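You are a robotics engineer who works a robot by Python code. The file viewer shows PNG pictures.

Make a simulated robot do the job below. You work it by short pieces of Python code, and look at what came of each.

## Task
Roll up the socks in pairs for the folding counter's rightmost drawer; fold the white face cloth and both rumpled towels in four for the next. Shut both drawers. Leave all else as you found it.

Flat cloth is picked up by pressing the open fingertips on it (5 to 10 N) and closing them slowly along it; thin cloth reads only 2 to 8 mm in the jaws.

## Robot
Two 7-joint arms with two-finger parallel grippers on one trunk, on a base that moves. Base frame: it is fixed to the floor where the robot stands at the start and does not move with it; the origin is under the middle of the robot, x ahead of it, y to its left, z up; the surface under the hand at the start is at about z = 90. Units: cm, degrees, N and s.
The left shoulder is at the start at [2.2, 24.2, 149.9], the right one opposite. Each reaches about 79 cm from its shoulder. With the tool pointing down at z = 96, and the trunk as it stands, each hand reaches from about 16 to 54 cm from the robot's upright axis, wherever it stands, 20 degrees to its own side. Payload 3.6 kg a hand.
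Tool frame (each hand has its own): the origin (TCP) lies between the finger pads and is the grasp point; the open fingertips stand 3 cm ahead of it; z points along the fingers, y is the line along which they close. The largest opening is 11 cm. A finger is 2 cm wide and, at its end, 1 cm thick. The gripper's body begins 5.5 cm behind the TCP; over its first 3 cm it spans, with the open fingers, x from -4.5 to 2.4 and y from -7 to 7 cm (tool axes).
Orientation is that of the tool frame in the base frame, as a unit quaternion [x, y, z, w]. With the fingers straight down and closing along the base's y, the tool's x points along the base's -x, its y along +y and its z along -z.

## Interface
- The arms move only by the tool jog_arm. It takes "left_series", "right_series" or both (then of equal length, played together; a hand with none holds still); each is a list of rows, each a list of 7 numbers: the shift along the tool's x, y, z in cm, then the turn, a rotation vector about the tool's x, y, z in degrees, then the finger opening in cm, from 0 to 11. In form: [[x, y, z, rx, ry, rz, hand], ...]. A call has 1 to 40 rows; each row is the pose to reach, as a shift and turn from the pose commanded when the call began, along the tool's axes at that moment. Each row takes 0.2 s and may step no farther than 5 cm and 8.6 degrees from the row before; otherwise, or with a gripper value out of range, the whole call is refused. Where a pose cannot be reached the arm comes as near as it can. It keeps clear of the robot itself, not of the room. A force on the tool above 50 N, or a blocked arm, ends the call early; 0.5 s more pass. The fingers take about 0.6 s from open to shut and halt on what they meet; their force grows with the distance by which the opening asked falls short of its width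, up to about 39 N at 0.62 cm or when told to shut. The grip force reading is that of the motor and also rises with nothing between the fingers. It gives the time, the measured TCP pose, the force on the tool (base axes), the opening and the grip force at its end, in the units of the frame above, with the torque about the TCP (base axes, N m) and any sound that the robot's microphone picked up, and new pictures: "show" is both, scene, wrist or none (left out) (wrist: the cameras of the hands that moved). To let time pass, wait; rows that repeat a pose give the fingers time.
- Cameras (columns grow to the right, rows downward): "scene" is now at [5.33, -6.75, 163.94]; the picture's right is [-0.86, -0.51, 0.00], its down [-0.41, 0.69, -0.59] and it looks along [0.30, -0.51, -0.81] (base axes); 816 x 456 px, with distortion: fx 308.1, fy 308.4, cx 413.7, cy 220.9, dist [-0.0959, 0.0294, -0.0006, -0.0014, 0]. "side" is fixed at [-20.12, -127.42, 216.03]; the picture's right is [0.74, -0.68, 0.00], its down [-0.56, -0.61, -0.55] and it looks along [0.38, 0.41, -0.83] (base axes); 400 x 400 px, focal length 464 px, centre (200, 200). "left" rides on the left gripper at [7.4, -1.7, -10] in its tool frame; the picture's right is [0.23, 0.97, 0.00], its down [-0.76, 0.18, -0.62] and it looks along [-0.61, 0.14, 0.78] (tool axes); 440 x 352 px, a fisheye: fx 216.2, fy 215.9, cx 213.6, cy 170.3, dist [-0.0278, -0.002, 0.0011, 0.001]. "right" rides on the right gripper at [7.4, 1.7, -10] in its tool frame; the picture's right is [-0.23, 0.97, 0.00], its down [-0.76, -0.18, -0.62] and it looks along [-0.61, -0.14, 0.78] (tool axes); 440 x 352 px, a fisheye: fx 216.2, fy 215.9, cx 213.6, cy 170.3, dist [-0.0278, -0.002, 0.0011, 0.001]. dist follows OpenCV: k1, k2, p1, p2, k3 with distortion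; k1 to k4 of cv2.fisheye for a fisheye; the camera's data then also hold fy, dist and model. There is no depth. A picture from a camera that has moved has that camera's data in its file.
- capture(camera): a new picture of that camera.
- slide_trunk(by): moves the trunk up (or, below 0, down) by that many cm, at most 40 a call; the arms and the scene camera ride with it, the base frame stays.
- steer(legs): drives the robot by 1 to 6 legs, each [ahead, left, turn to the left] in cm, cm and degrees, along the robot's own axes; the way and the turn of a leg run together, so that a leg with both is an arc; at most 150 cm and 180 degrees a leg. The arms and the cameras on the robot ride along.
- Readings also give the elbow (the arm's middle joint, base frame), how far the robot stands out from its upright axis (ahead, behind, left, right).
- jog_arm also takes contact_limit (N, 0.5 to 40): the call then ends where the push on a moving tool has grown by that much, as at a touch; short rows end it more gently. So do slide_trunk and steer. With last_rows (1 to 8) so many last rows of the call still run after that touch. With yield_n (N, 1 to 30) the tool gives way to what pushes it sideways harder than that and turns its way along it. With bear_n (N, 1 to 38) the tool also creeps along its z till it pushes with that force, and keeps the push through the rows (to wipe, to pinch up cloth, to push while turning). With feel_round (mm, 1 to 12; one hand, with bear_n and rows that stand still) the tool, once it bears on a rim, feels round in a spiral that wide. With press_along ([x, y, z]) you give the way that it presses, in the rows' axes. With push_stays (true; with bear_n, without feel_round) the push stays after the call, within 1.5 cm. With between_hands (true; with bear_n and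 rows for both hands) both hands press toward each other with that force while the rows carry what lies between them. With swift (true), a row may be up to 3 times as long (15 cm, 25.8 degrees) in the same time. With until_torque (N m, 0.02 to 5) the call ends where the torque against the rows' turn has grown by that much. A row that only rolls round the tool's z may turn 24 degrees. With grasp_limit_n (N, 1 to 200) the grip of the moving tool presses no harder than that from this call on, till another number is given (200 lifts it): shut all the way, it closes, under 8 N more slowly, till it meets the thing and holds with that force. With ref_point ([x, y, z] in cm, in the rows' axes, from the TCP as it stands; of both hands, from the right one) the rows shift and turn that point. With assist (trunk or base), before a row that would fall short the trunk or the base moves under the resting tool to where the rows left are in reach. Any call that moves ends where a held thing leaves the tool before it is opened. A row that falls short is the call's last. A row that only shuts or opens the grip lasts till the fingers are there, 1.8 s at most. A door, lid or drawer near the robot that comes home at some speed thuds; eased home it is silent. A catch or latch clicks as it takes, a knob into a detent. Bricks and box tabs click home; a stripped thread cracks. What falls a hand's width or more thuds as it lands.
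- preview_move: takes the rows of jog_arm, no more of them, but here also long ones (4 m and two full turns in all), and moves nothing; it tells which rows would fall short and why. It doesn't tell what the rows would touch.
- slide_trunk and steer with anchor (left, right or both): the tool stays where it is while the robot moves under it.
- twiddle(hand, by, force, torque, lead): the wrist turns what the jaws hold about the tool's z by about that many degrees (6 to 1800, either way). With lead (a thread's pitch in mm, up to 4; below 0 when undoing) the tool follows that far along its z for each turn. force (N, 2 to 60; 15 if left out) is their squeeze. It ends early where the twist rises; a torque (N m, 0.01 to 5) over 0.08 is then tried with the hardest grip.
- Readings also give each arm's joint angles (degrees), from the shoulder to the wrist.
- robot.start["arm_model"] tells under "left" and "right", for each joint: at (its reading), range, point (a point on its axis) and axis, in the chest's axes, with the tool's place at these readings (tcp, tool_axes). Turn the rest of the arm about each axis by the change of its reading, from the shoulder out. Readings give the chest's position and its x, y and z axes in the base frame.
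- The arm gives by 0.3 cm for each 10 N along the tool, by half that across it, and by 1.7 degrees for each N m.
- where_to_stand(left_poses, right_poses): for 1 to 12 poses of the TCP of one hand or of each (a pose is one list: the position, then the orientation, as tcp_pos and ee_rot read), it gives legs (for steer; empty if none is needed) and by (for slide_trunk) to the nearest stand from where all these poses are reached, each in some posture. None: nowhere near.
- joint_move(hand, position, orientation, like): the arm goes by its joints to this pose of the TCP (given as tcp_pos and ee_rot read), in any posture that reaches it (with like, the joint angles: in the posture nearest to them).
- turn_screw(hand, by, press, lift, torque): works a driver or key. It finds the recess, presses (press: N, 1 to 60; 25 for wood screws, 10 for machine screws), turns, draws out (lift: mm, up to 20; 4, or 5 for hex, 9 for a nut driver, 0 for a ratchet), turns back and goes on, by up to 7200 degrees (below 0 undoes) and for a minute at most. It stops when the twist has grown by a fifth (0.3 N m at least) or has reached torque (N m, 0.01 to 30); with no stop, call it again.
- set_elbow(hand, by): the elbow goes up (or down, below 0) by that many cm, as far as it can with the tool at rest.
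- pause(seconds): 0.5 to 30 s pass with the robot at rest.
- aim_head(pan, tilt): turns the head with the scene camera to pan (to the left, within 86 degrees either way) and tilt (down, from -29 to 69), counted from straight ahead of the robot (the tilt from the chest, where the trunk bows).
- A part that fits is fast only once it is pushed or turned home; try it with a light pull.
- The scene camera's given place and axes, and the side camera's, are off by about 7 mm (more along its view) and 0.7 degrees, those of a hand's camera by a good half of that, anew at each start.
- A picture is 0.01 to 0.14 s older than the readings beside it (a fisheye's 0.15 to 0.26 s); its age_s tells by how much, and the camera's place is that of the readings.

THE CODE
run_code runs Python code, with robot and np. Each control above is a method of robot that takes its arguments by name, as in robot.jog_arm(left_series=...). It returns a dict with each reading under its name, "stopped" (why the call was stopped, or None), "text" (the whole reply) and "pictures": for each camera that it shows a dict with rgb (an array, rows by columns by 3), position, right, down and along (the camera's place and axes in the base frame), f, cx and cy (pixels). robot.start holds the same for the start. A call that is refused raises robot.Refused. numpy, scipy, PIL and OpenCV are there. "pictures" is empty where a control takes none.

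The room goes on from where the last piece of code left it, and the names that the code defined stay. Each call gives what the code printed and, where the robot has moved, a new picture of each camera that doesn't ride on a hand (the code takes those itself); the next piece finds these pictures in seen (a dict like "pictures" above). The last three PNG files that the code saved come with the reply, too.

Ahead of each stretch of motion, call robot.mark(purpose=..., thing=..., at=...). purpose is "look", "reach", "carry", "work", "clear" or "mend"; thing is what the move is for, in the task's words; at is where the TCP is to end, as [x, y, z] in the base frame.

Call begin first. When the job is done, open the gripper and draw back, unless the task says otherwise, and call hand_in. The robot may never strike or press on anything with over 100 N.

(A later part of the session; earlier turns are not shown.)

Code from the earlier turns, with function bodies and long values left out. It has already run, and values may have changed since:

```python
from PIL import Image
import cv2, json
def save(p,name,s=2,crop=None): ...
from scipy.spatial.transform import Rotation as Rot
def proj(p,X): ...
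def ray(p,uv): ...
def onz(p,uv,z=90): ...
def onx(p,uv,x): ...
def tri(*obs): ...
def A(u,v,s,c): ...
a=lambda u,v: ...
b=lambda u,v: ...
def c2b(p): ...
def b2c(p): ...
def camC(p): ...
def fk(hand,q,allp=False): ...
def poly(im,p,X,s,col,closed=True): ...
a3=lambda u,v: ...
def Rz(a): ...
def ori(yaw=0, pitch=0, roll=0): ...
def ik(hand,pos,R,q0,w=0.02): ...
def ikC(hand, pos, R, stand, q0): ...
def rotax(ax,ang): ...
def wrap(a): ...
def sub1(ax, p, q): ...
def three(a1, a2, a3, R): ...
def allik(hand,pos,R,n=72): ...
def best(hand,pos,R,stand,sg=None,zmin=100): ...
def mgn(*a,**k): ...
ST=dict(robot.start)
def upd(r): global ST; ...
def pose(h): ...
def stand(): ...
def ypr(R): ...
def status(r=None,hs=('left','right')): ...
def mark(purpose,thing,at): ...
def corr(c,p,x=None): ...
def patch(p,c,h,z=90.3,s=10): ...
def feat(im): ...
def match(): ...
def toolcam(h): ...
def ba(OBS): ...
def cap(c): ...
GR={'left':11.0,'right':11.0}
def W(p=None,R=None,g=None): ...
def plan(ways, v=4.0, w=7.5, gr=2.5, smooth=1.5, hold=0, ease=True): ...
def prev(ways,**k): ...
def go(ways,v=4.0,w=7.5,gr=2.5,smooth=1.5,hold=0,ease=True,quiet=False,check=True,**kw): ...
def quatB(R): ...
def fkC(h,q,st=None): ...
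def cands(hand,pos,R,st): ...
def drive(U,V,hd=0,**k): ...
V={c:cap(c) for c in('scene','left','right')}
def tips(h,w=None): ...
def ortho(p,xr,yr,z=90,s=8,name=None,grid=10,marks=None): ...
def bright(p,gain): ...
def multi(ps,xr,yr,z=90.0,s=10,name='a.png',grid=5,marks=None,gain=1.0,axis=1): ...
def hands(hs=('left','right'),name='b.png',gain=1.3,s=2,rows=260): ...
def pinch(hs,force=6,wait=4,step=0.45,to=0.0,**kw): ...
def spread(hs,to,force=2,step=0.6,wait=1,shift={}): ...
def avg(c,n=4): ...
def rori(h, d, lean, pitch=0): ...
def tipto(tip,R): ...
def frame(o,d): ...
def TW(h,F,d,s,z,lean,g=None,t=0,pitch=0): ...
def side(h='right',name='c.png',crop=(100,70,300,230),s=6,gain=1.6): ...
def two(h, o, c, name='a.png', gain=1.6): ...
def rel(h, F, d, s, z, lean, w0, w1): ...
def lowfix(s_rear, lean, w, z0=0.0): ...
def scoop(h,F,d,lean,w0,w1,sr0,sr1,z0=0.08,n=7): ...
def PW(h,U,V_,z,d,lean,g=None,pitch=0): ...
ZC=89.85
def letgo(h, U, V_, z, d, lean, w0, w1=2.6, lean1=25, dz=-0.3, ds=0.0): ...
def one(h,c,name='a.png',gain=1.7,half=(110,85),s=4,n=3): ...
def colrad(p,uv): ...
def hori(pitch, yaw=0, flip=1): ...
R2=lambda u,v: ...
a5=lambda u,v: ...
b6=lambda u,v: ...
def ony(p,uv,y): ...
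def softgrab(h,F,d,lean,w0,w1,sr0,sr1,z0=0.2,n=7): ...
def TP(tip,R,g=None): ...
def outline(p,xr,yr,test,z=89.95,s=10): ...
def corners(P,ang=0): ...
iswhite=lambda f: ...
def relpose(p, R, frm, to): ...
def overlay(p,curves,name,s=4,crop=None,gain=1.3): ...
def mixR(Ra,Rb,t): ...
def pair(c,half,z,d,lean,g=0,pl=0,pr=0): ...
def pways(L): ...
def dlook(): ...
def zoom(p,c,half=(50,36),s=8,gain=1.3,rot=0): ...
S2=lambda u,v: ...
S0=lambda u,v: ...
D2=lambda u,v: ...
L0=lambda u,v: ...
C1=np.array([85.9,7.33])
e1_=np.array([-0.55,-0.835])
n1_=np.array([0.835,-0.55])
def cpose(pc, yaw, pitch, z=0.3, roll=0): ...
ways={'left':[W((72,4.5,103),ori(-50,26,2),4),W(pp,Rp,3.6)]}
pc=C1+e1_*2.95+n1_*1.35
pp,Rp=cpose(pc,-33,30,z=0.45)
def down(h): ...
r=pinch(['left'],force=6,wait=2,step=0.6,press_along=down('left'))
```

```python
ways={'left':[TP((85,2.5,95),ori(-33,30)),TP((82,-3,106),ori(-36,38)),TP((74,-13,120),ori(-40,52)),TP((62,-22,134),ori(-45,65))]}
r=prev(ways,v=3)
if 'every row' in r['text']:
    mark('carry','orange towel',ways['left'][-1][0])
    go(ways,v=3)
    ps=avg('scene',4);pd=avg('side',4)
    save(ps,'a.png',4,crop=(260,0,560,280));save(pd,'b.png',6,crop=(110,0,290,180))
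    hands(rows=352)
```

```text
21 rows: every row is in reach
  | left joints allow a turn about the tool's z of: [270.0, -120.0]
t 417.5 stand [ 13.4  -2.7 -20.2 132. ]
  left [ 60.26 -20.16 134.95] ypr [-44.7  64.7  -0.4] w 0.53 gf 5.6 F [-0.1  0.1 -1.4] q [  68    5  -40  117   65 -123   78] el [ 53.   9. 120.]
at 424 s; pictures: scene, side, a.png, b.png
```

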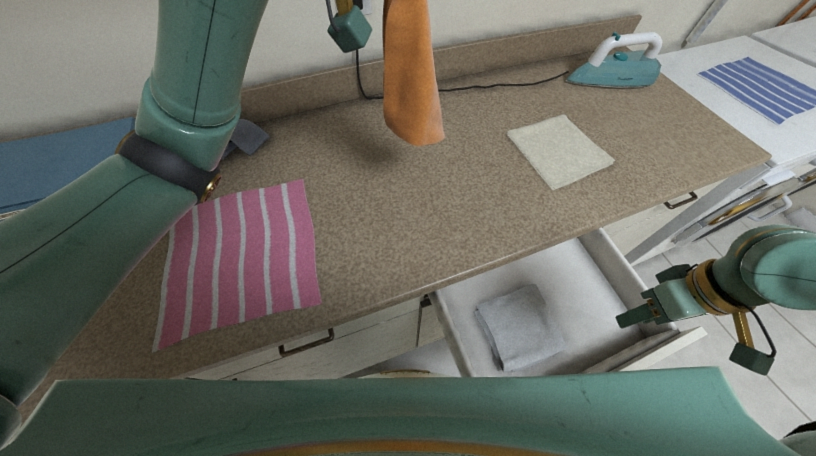

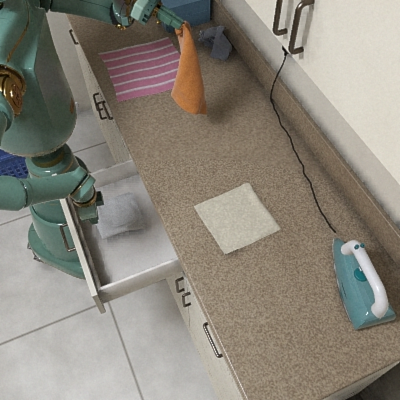

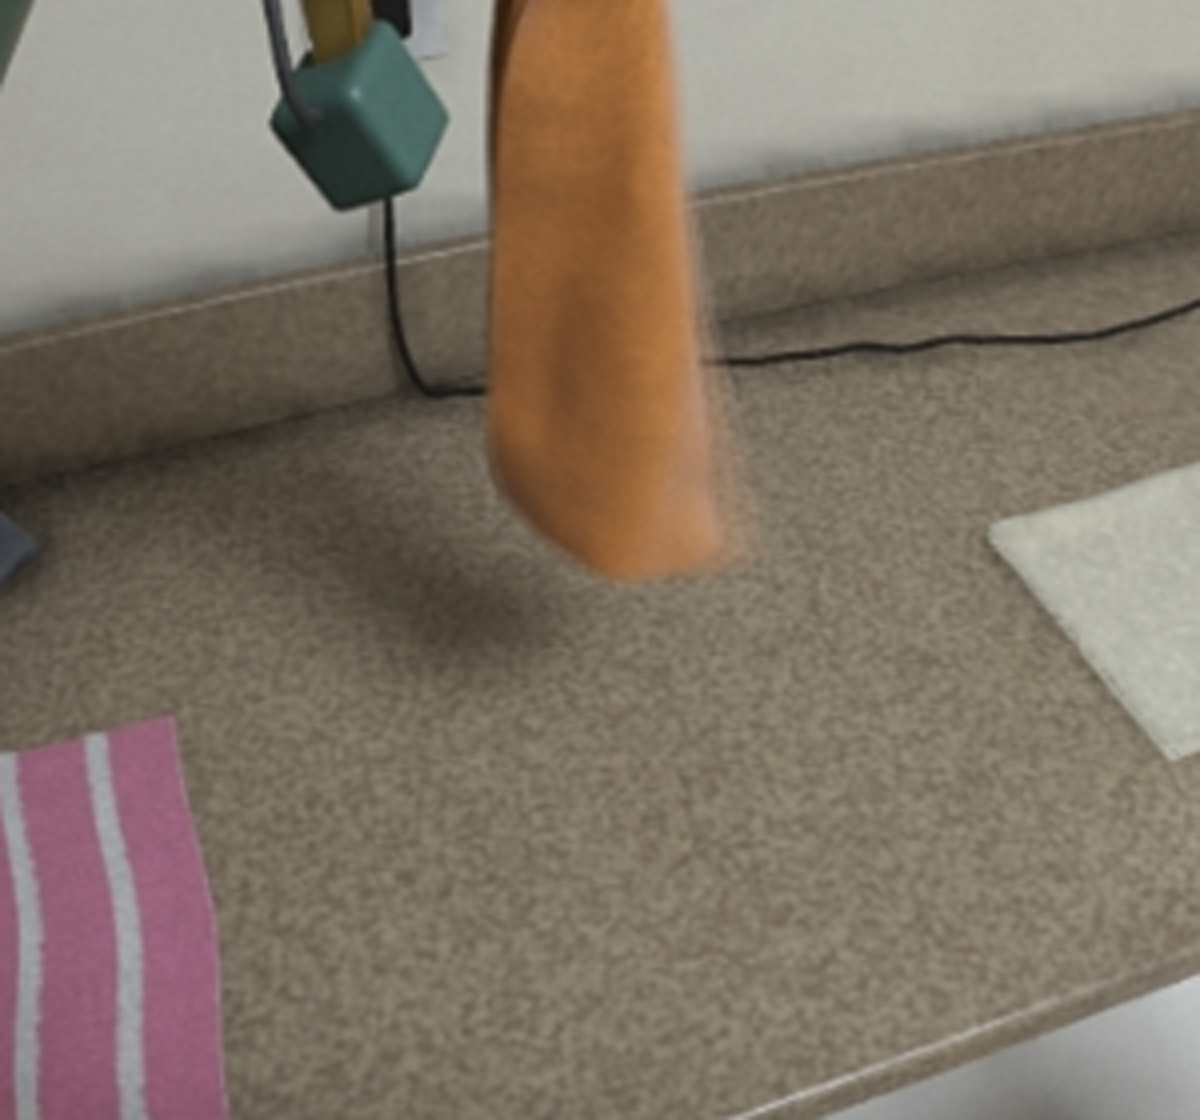

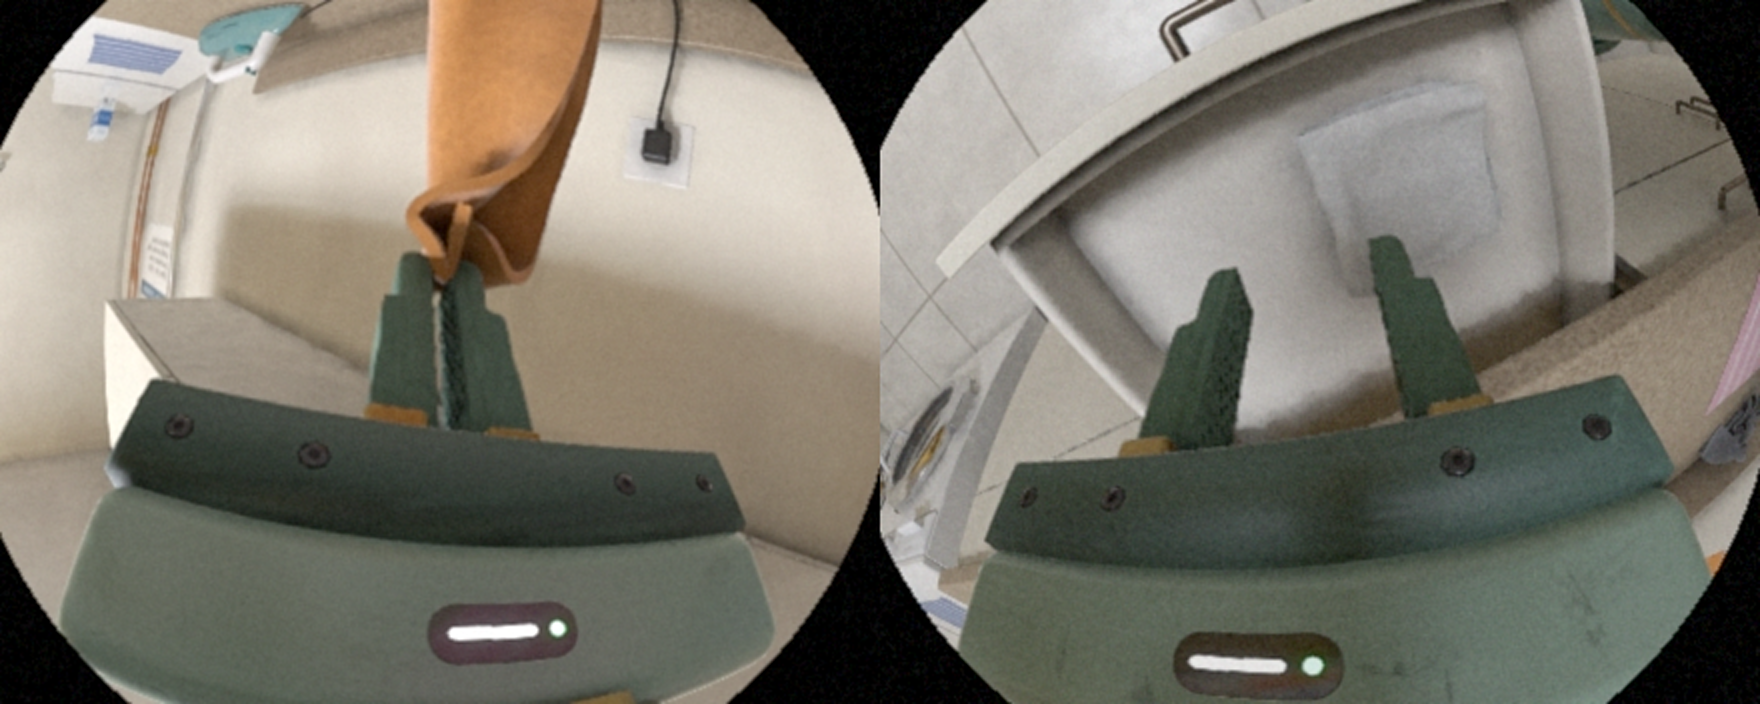

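```python
ps=avg('scene',4);pd=avg('side',8);pl_=avg('left',3)
save(bright(ps,1.2),'a.png',6,crop=(340,0,490,170));save(bright(pd,1.1),'b.png',9,crop=(140,5,240,130));save(pl_,'c.png',5,crop=(160,0,340,170))
print(ST['time'],ps['position'])
```

```text
417.5 [ 23.46  -7.11 144.71]
at 425 s; pictures: a.png, b.png, c.png
```

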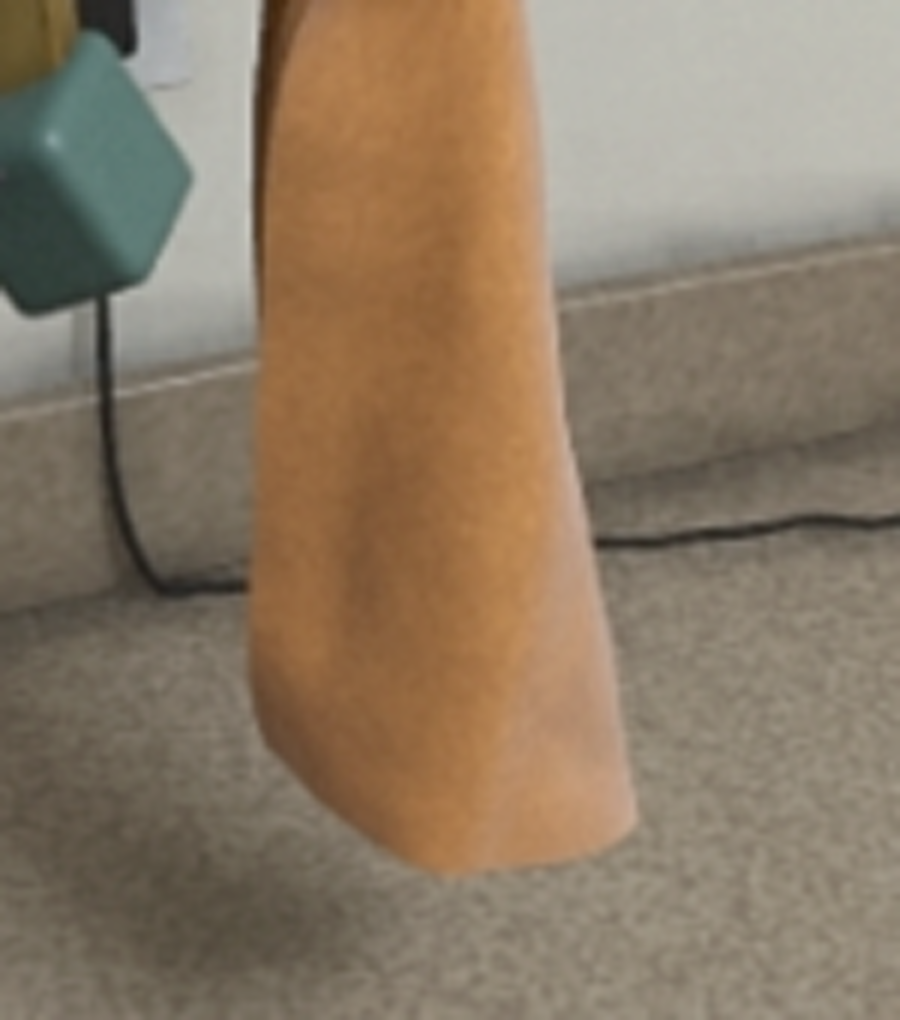

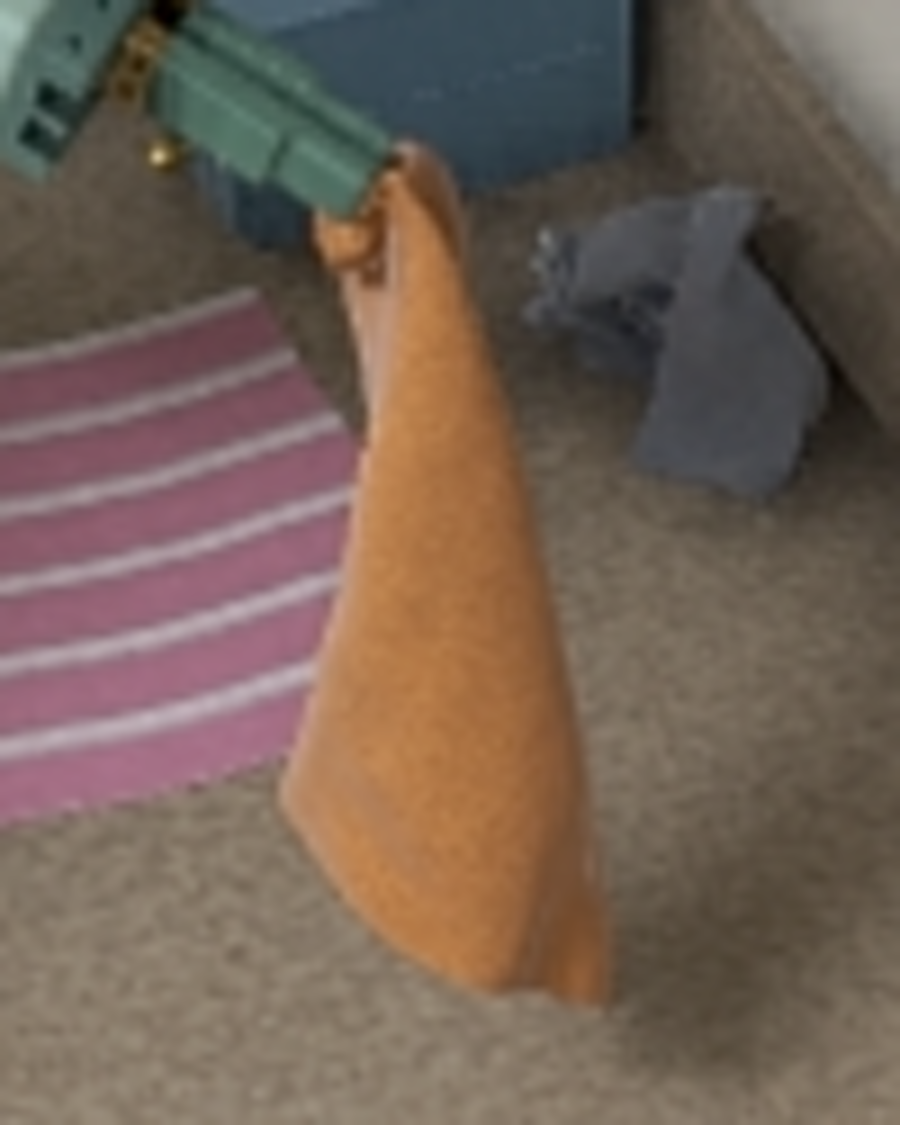

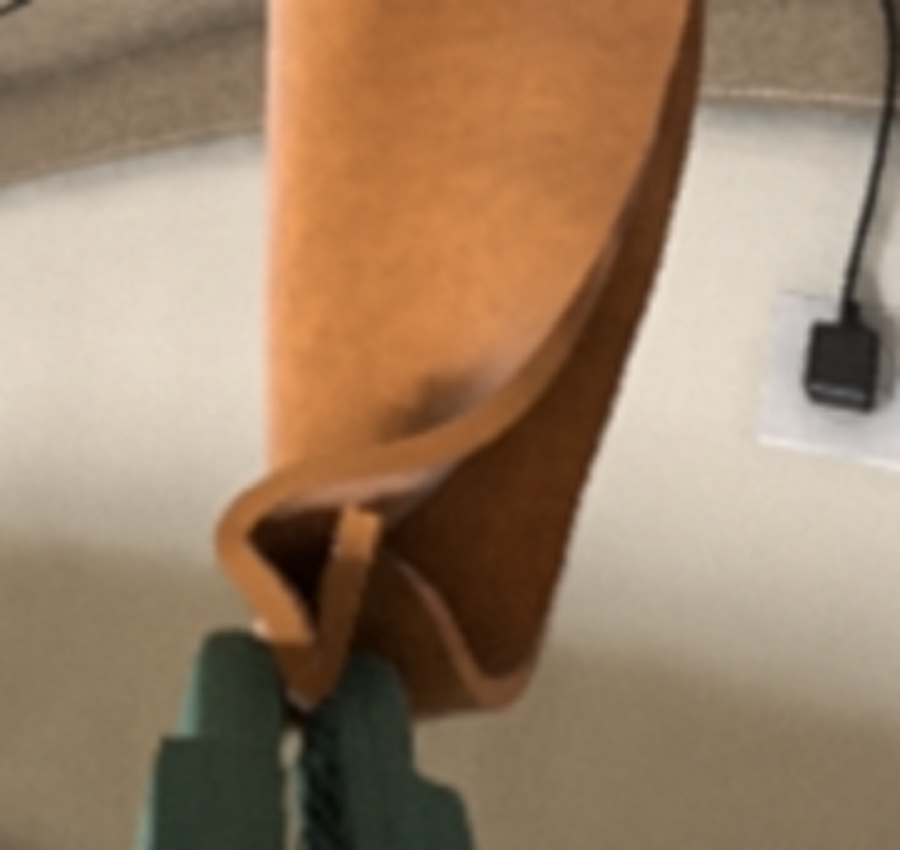

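```python
st=tuple(stand())
pl,Rl=pose('left');tipL=pl+Rl[:,2]*3
def rollz(R,a_): return R@Rot.from_euler('z',a_,degrees=True).as_matrix()
for hd,pt in[(-45,65),(-60,65),(-70,70)]:
    R=rollz(ori(hd,pt),180);print(hd,pt,best('left',tipto((62,-22,134),R),R,st,sg=-1),best('left',tipto((62,-22,134),R),R,st,sg=1))
for tp in[(46,-44,106),(60,-26,106),(64,-26,106)]:
  for hd in(20,45,60,90):
    R=ori(hd,80);print(tp,hd,best('right',tipto(tp,R),R,st,sg=-1),best('right',tipto(tp,R),R,st,sg=1))
print(tri((ps,A(637,820,6,(340,0))),(pd,A(500,992,9,(140,5)))),tri((ps,A(445,877,6,(340,0))),(pd,A(350,905,9,(140,5)))),tri((ps,A(262,735,6,(340,0))),(pd,A(280,800,9,(140,5)))))
```

```text
-45 65 (32, [68, 9, -43, 112, 64, -115, -104], [52, 12, 122]) (23, [139, 18, -123, 112, -141, 48, 88], [46, 19, 154])
-60 65 (33, [66, 13, -37, 111, 72, -100, -124], [53, 14, 122]) (31, [126, 30, -112, 111, -133, 38, 62], [50, 24, 148])
-70 70 (34, [72, 27, -49, 110, 77, -71, -137], [54, 21, 125]) (34, [97, 37, -81, 110, -129, 45, 28], [54, 26, 136])
(46, -44, 106) 20 (32, [-6, 15, 22, 112, 104, -74, -39], [3, -35, 102]) (32, [-6, 15, 22, 112, -117, 74, 100], [3, -35, 102])
(46, -44, 106) 45 (35, [13, 14, 28, 90, 129, -120, -32], [13, -38, 104]) (54, [54, 73, -86, 90, -10, 54, 43], [6, -57, 125])
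(46, -44, 106) 60 (20, [81, 62, -122, 74, -144, -80, -106], [13, -56, 128]) (70, [49, 63, -73, 74, -36, 80, 46], [10, -56, 122])
(46, -44, 106) 90 (12, [71, 33, -115, 23, -116, -152, -63], [26, -49, 122]) (12, [71, 33, -115, 23, -63, 152, -10], [26, -49, 122])
(60, -26, 106) 20 (37, [72, 43, -110, 107, -35, -40, 132], [22, -52, 123]) (37, [72, 43, -110, 107, 124, 40, -69], [22, -52, 123])
(60, -26, 106) 45 (51, [25, 28, -31, 90, 112, -49, -51], [16, -43, 107]) (54, [62, 45, -90, 90, 4, 21, 50], [20, -52, 121])
(60, -26, 106) 60 (40, [31, 18, -20, 74, 124, -82, -52], [21, -40, 108]) (62, [61, 39, -85, 74, -26, 49, 61], [23, -50, 120])
(60, -26, 106) 90 None None
(64, -26, 106) 20 (45, [63, 39, -95, 99, -34, -29, 119], [22, -50, 120]) (39, [72, 38, -108, 99, 125, 35, -65], [24, -50, 123])
(64, -26, 106) 45 (46, [32, 23, -33, 80, 116, -50, -55], [20, -42, 109]) (61, [60, 38, -84, 80, -14, 25, 65], [23, -50, 119])
(64, -26, 106) 60 (37, [39, 14, -22, 61, 125, -83, -57], [25, -39, 110]) (54, [66, 31, -91, 61, -21, 55, 56], [26, -48, 121])
(64, -26, 106) 90 None None
(array([ 62.66, -29.2 , 103.91]), array([0.28, 0.28])) (array([ 60.31, -22.44, 104.55]), array([0.88, 0.88])) (array([ 60.27, -18.45, 109.03]), array([2.97, 2.97]))
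at 425 s; pictures: none, as the robot has not moved
```

```python
ways={'right':[W((33,-46,103),ori(5,20,6),5),TP((51,-39,107),ori(35,68),6)]}
o,ab=plan(ways,w=5.5)
N=len(o['right_series']);sp=np.ones(N);sp[0]=sp[-1]=0.3;sp[1]=sp[-2]=0.6;sp[2]=sp[-3]=0.85;an=180*np.cumsum(sp)/sp.sum()
o['left_series']=[[0,0,0,0,0,float(x),0] for x in an]
print(N,np.diff(an).max())
r=robot.preview_move(**o);print(r['text'][:500])
if 'every row' in r['text']:
    mark('work','orange towel',pose('left')[0])
    r=upd(robot.jog_arm(**o));GR['right']=6;status(r)
```

```text
16 13.333333333333343
every row is in reach
  | left joints allow a turn about the tool's z of: [90.0, -300.0]
  | right joints allow a turn about the tool's z of: [260.0, -140.0]
t 428.7 stand [ 13.4  -2.7 -20.2 132. ]
  left [ 60.27 -20.09 134.99] ypr [134.7 -64.5   0. ] w 0.5 gf 4.3 F [-0.1 -0.  -1.3] q [ 92  23 -67 117  71 -98 -87] el [ 57.  18. 133.]
  right [ 48.71 -40.56 108.19] ypr [35.4 67.9 -0.4] w 5.8 gf 0.0 F [ 0.7 -0.8 -1. ] q [ 18  63 -30 112 115 -35 -41] el [  6. -54. 118.]
at 429 s; pictures: scene, side
```

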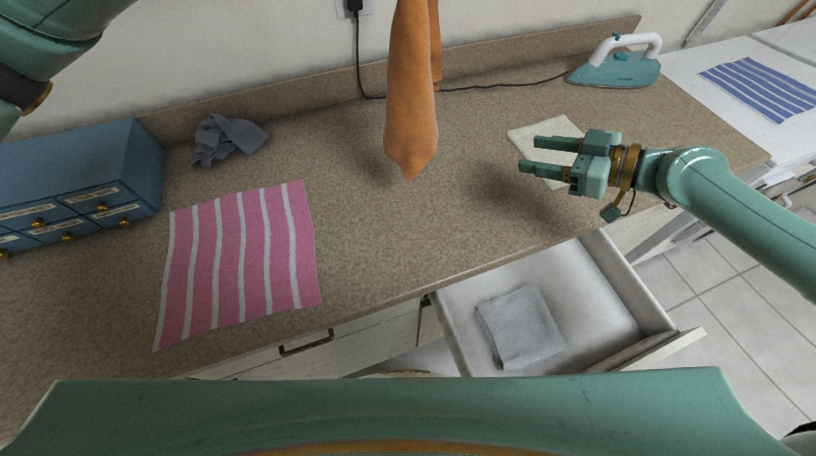

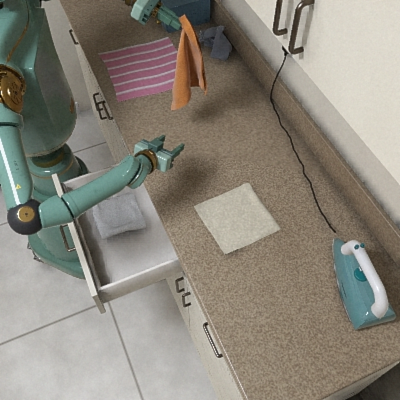

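```python
def hlook():
    global ps,pd
    ps=avg('scene',3);pd=avg('side',6);V['right']=avg('right',3);V['left']=avg('left',2)
    a_=cv2.resize(bright(ps,1.2)['rgb'][0:200,340:500],None,fx=5,fy=5,interpolation=cv2.INTER_CUBIC)
    b_=cv2.resize(bright(pd,1.1)['rgb'][5:130,140:240],None,fx=8,fy=8,interpolation=cv2.INTER_CUBIC)
    Image.fromarray(np.concatenate([a_,b_],1)).save('a.png')
    save(bright(V['right'],1.2),'b.png',3);save(V['left'],'c.png',2)
hlook()
```

```text
at 432 s; pictures: a.png, b.png, c.png
```

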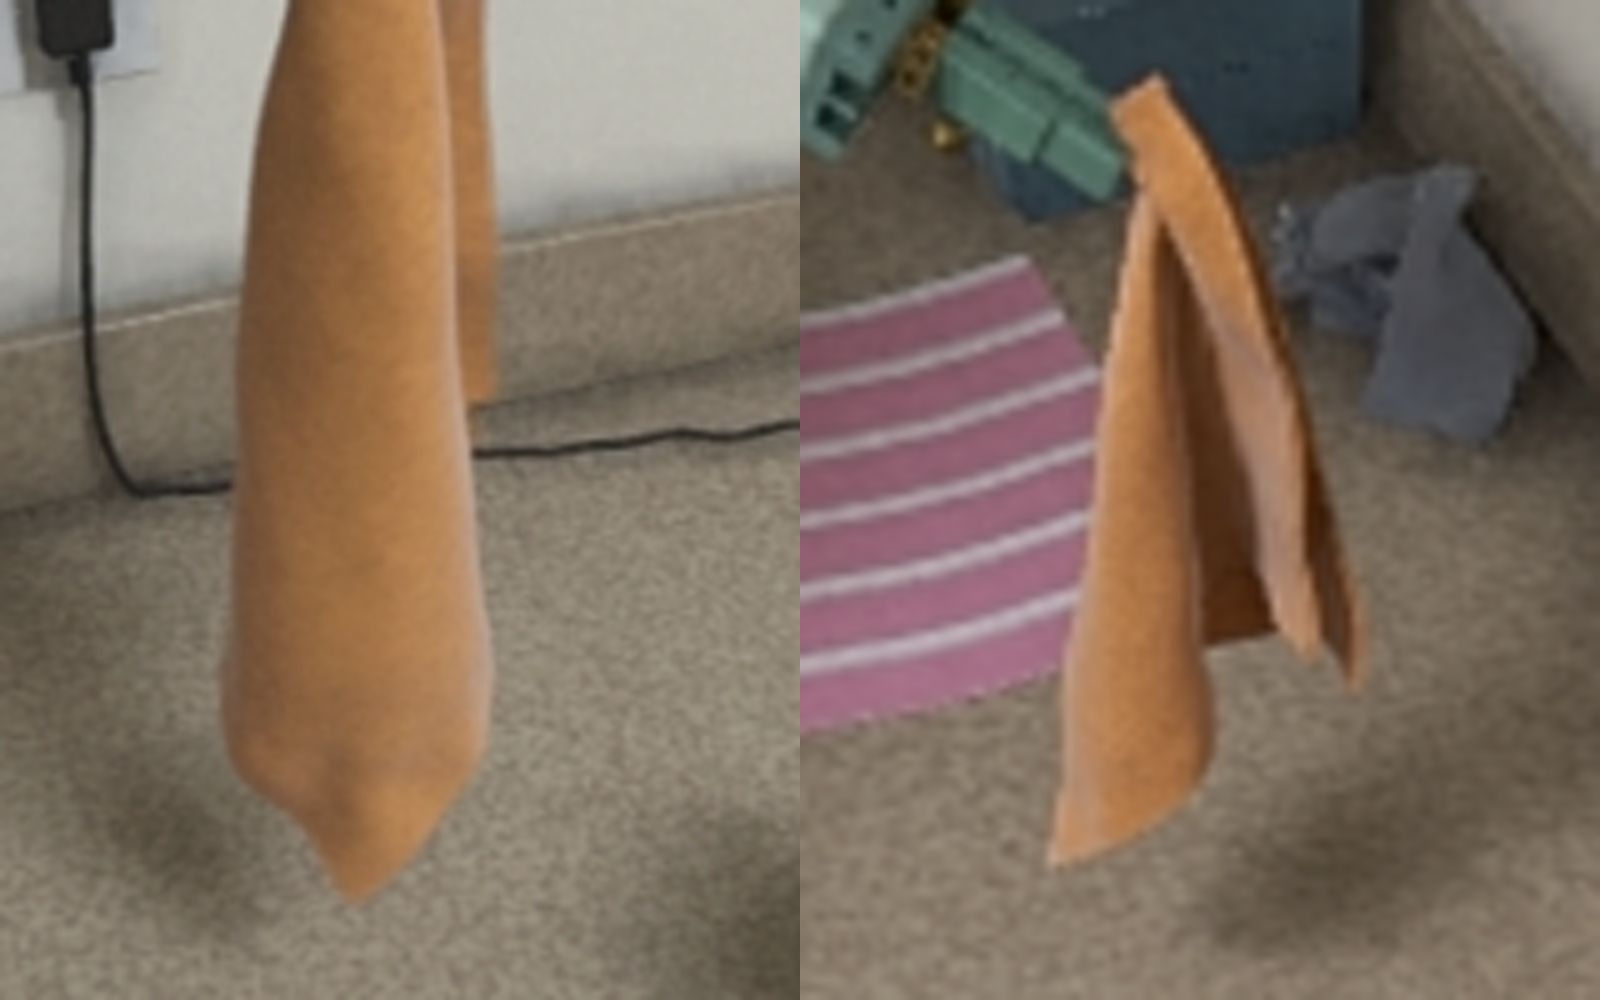

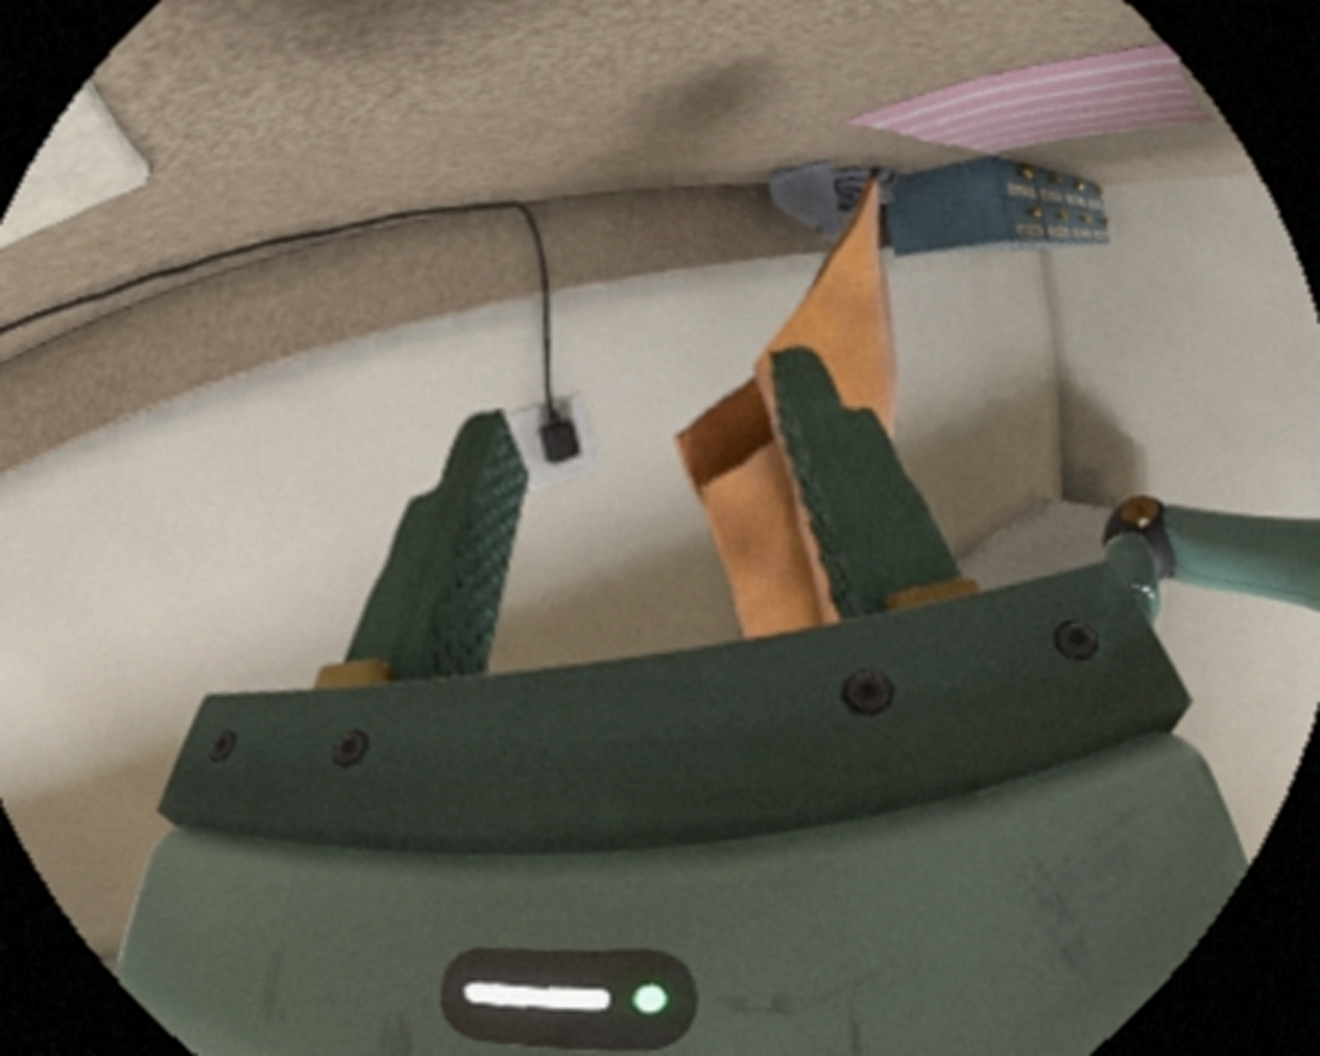

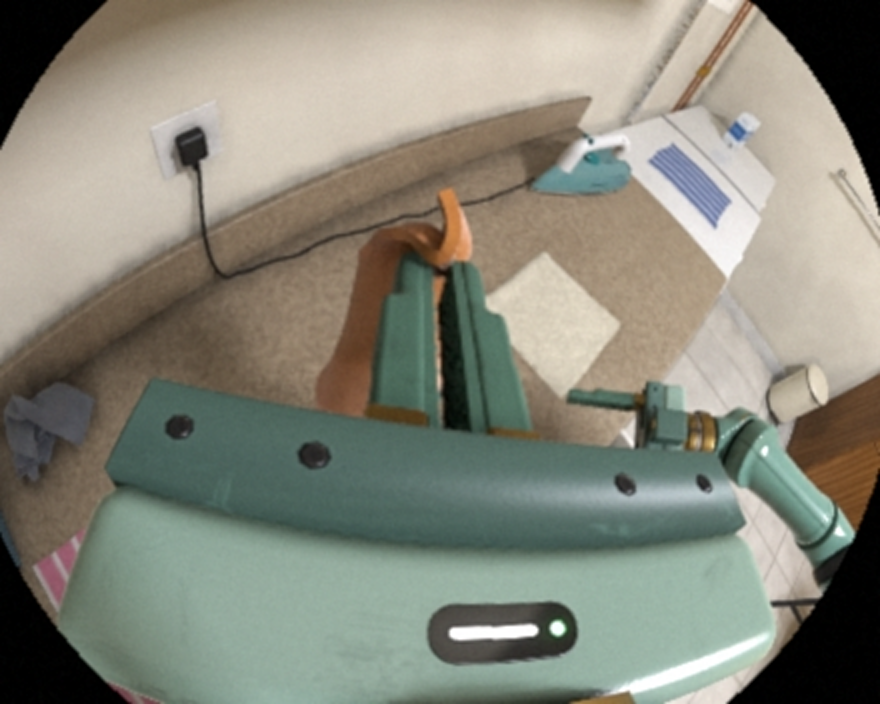

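```python
import time
ps=avg('scene',3);pd=avg('side',10);V['right']=avg('right',4);V['left']=avg('left',2)
a_=cv2.resize(bright(ps,1.4)['rgb'][20:120,400:460],None,fx=10,fy=10,interpolation=cv2.INTER_CUBIC)
b_=cv2.resize(bright(pd,1.3)['rgb'][50:100,180:220],None,fx=20,fy=20,interpolation=cv2.INTER_CUBIC)
Image.fromarray(np.concatenate([a_,b_],1)).save('a.png')
save(bright(V['right'],1.3),'b.png',8,crop=(200,90,310,220))
```

```text
at 432 s; pictures: a.png, b.png
```

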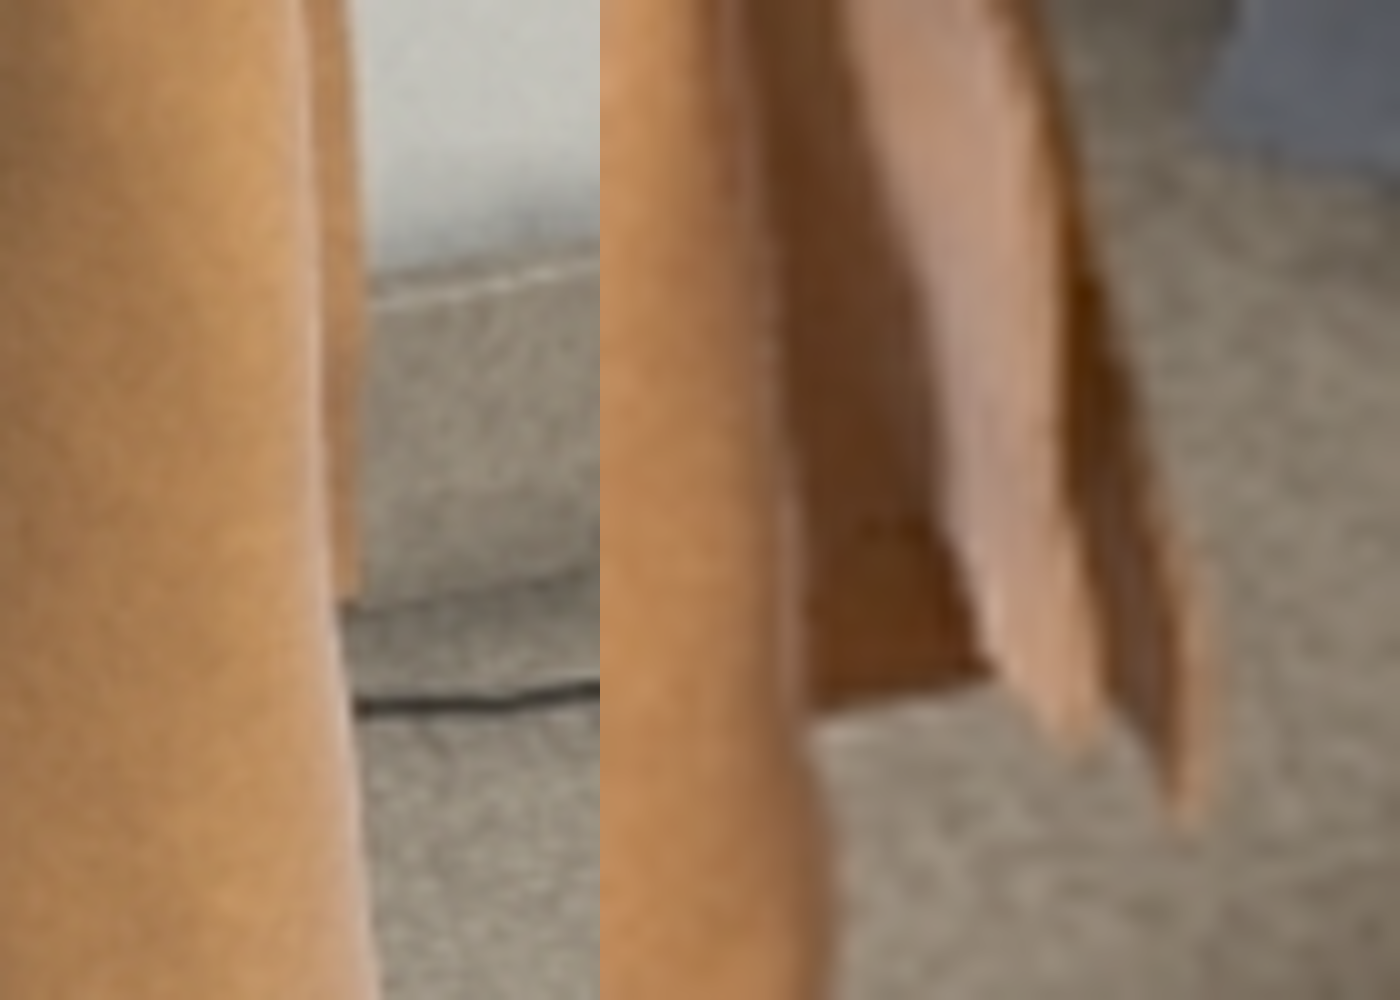

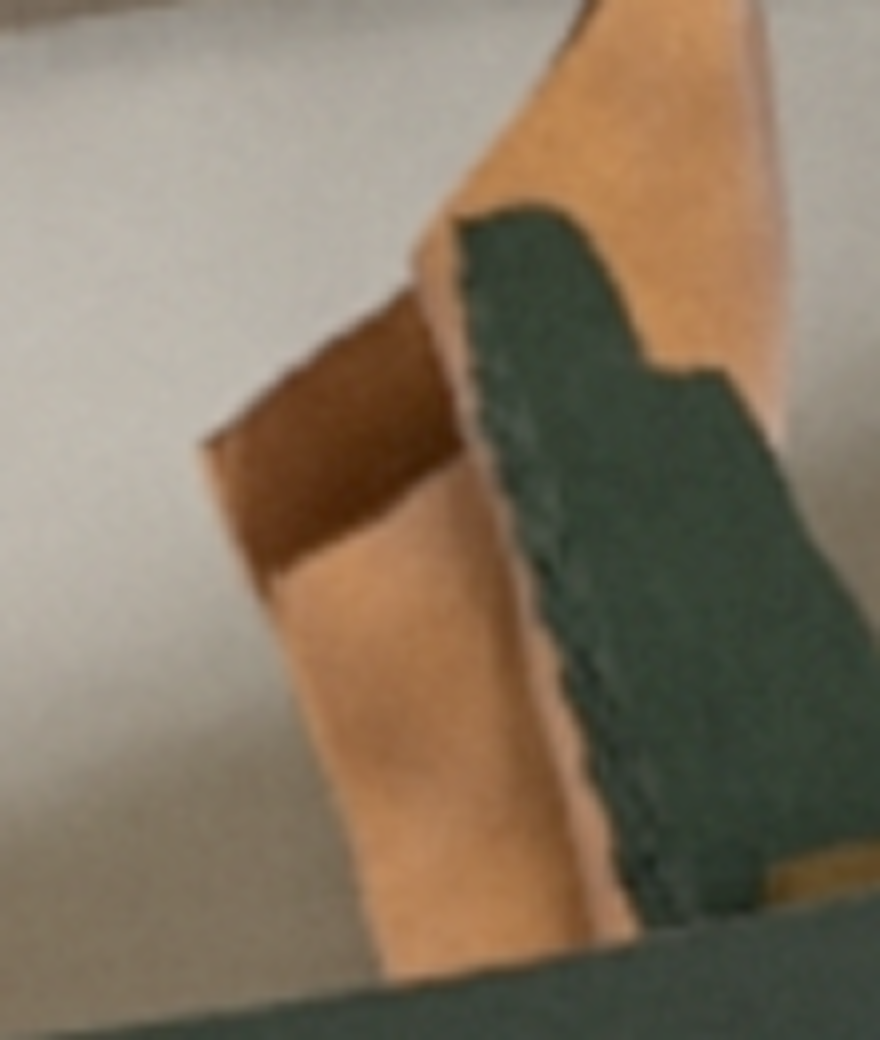

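```python
pr_=V['right']
S=lambda u,v:(ps,A(u,v,10,(400,20)));D=lambda u,v:(pd,A(u-600,v,20,(180,50)));H=lambda u,v:(pr_,A(u,v,8,(200,90)))
print('C4',tri(D(1185,828),H(200,447)))
print('C2',tri(D(1080,752),H(272,582)),tri(S(358,598),H(272,582)),tri(S(358,598),D(1080,752)))
print('C3',tri((ps,A(358,902,5,(340,0))),(pd,A(1055-800,866,8,(140,5))),(pr_,A(876,176,3,(0,0)))))
print('C1',tri((pd,A(1160-800,75,8,(140,5))),(V['left'],A(447,189,2,(0,0)))))
print('far wall lower edge',tri(D(900,700),H(410,290)),tri(D(1110,705),H(330,340)),tri(D(990,680),H(380,305)))
print('C2 lower edge',tri(D(990,660),H(400,505)),tri(D(950,530),H(460,460)))
print('near lobe',tri(D(835,900),H(412,265)))
```

```text
C4 (array([ 68.38, -27.8 , 111.25]), array([0.02, 0.02]))
C2 (array([ 66.38, -28.04, 113.86]), array([0.01, 0.01])) (array([ 66.27, -28.08, 113.81]), array([0.03, 0.03])) (array([ 66.35, -28.06, 113.8 ]), array([0.06, 0.06]))
C3 (array([ 57.65, -20.55,  99.64]), array([0.23, 0.31, 0.27]))
C1 (array([ 63.13, -22.36, 137.13]), array([0.06, 0.06]))
far wall lower edge (array([ 66.57, -22.19, 109.39]), array([0.78, 0.78])) (array([ 69.08, -23.52, 109.97]), array([0.05, 0.05])) (array([ 67.91, -22.32, 109.59]), array([0.53, 0.53]))
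C2 lower edge (array([ 66.24, -24.78, 113.17]), array([0.09, 0.09])) (array([ 67.08, -21.96, 113.06]), array([0.19, 0.19]))
near lobe (array([ 63.96, -24.59, 108.39]), array([0.39, 0.39]))
at 432 s; pictures: none, as the robot has not moved
```

```python
Gc=np.array([68.6,-26.65,111.75])
for hd in (65,60,55,50):
    Rg=ori(hd,87);tipg=Gc+Rg[:,2]*1.2
    ways={'right':[TP(tipg-Rg[:,2]*6.5,Rg,4.2),TP(tipg,Rg,4.2)]}
    print(hd,best('right',tipto(tipg,Rg),Rg,st,sg=-1));r=prev(ways)
```

```text
65 (26, [77, 12, -116, 28, -131, -84, -90], [34, -40, 124])
8 rows: every row is in reach
60 (31, [80, 19, -116, 43, -132, -70, -101], [32, -43, 125])
8 rows: every row is in reach
55 (33, [47, 10, -23, 53, 128, -75, -61], [28, -38, 113])
8 rows: every row is in reach
50 (36, [43, 13, -27, 61, 126, -64, -61], [27, -39, 112])
8 rows: every row is in reach
at 432 s; pictures: scene, side
```

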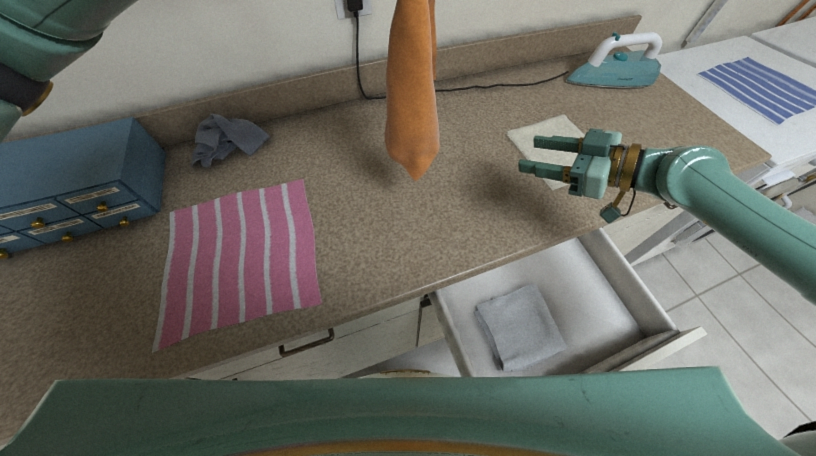

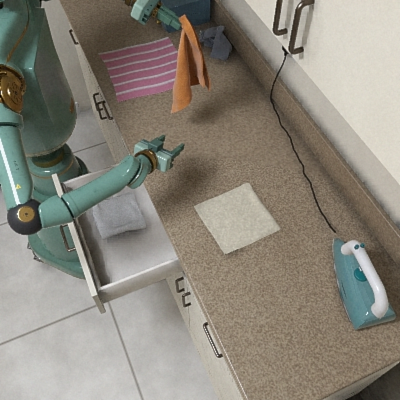

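```python
Rg=ori(60,87);tipg=Gc+Rg[:,2]*1.2
mark('reach','orange towel',tipto(tipg,Rg))
go({'right':[TP(tipg-Rg[:,2]*6,Rg,4.2)]})
ps=avg('scene',3);pd=avg('side',8);V['right']=avg('right',3)
overlay(V['right'],[[68.38,-27.8,111.25],[66.35,-28.05,113.82]],'b.png',5,(100,0,330,230))
overlay(pd,[[68.38,-27.8,111.25],[66.35,-28.05,113.82]],'a.png',12,(160,50,230,130));
```

```text
| right joints allow a turn about the tool's z of: [240.0, -120.0]
t 434.2 stand [ 13.4  -2.7 -20.2 132. ]
  right [ 64.8  -33.44 112.1 ] ypr [57.9 87.3  2. ] w 4.31 gf 0.0 F [ 1.2 -1.  -1.2] q [ 49  23 -33  59 146 -79 -62] el [ 27. -45. 113.]
at 436 s; pictures: scene, side, b.png, a.png
```

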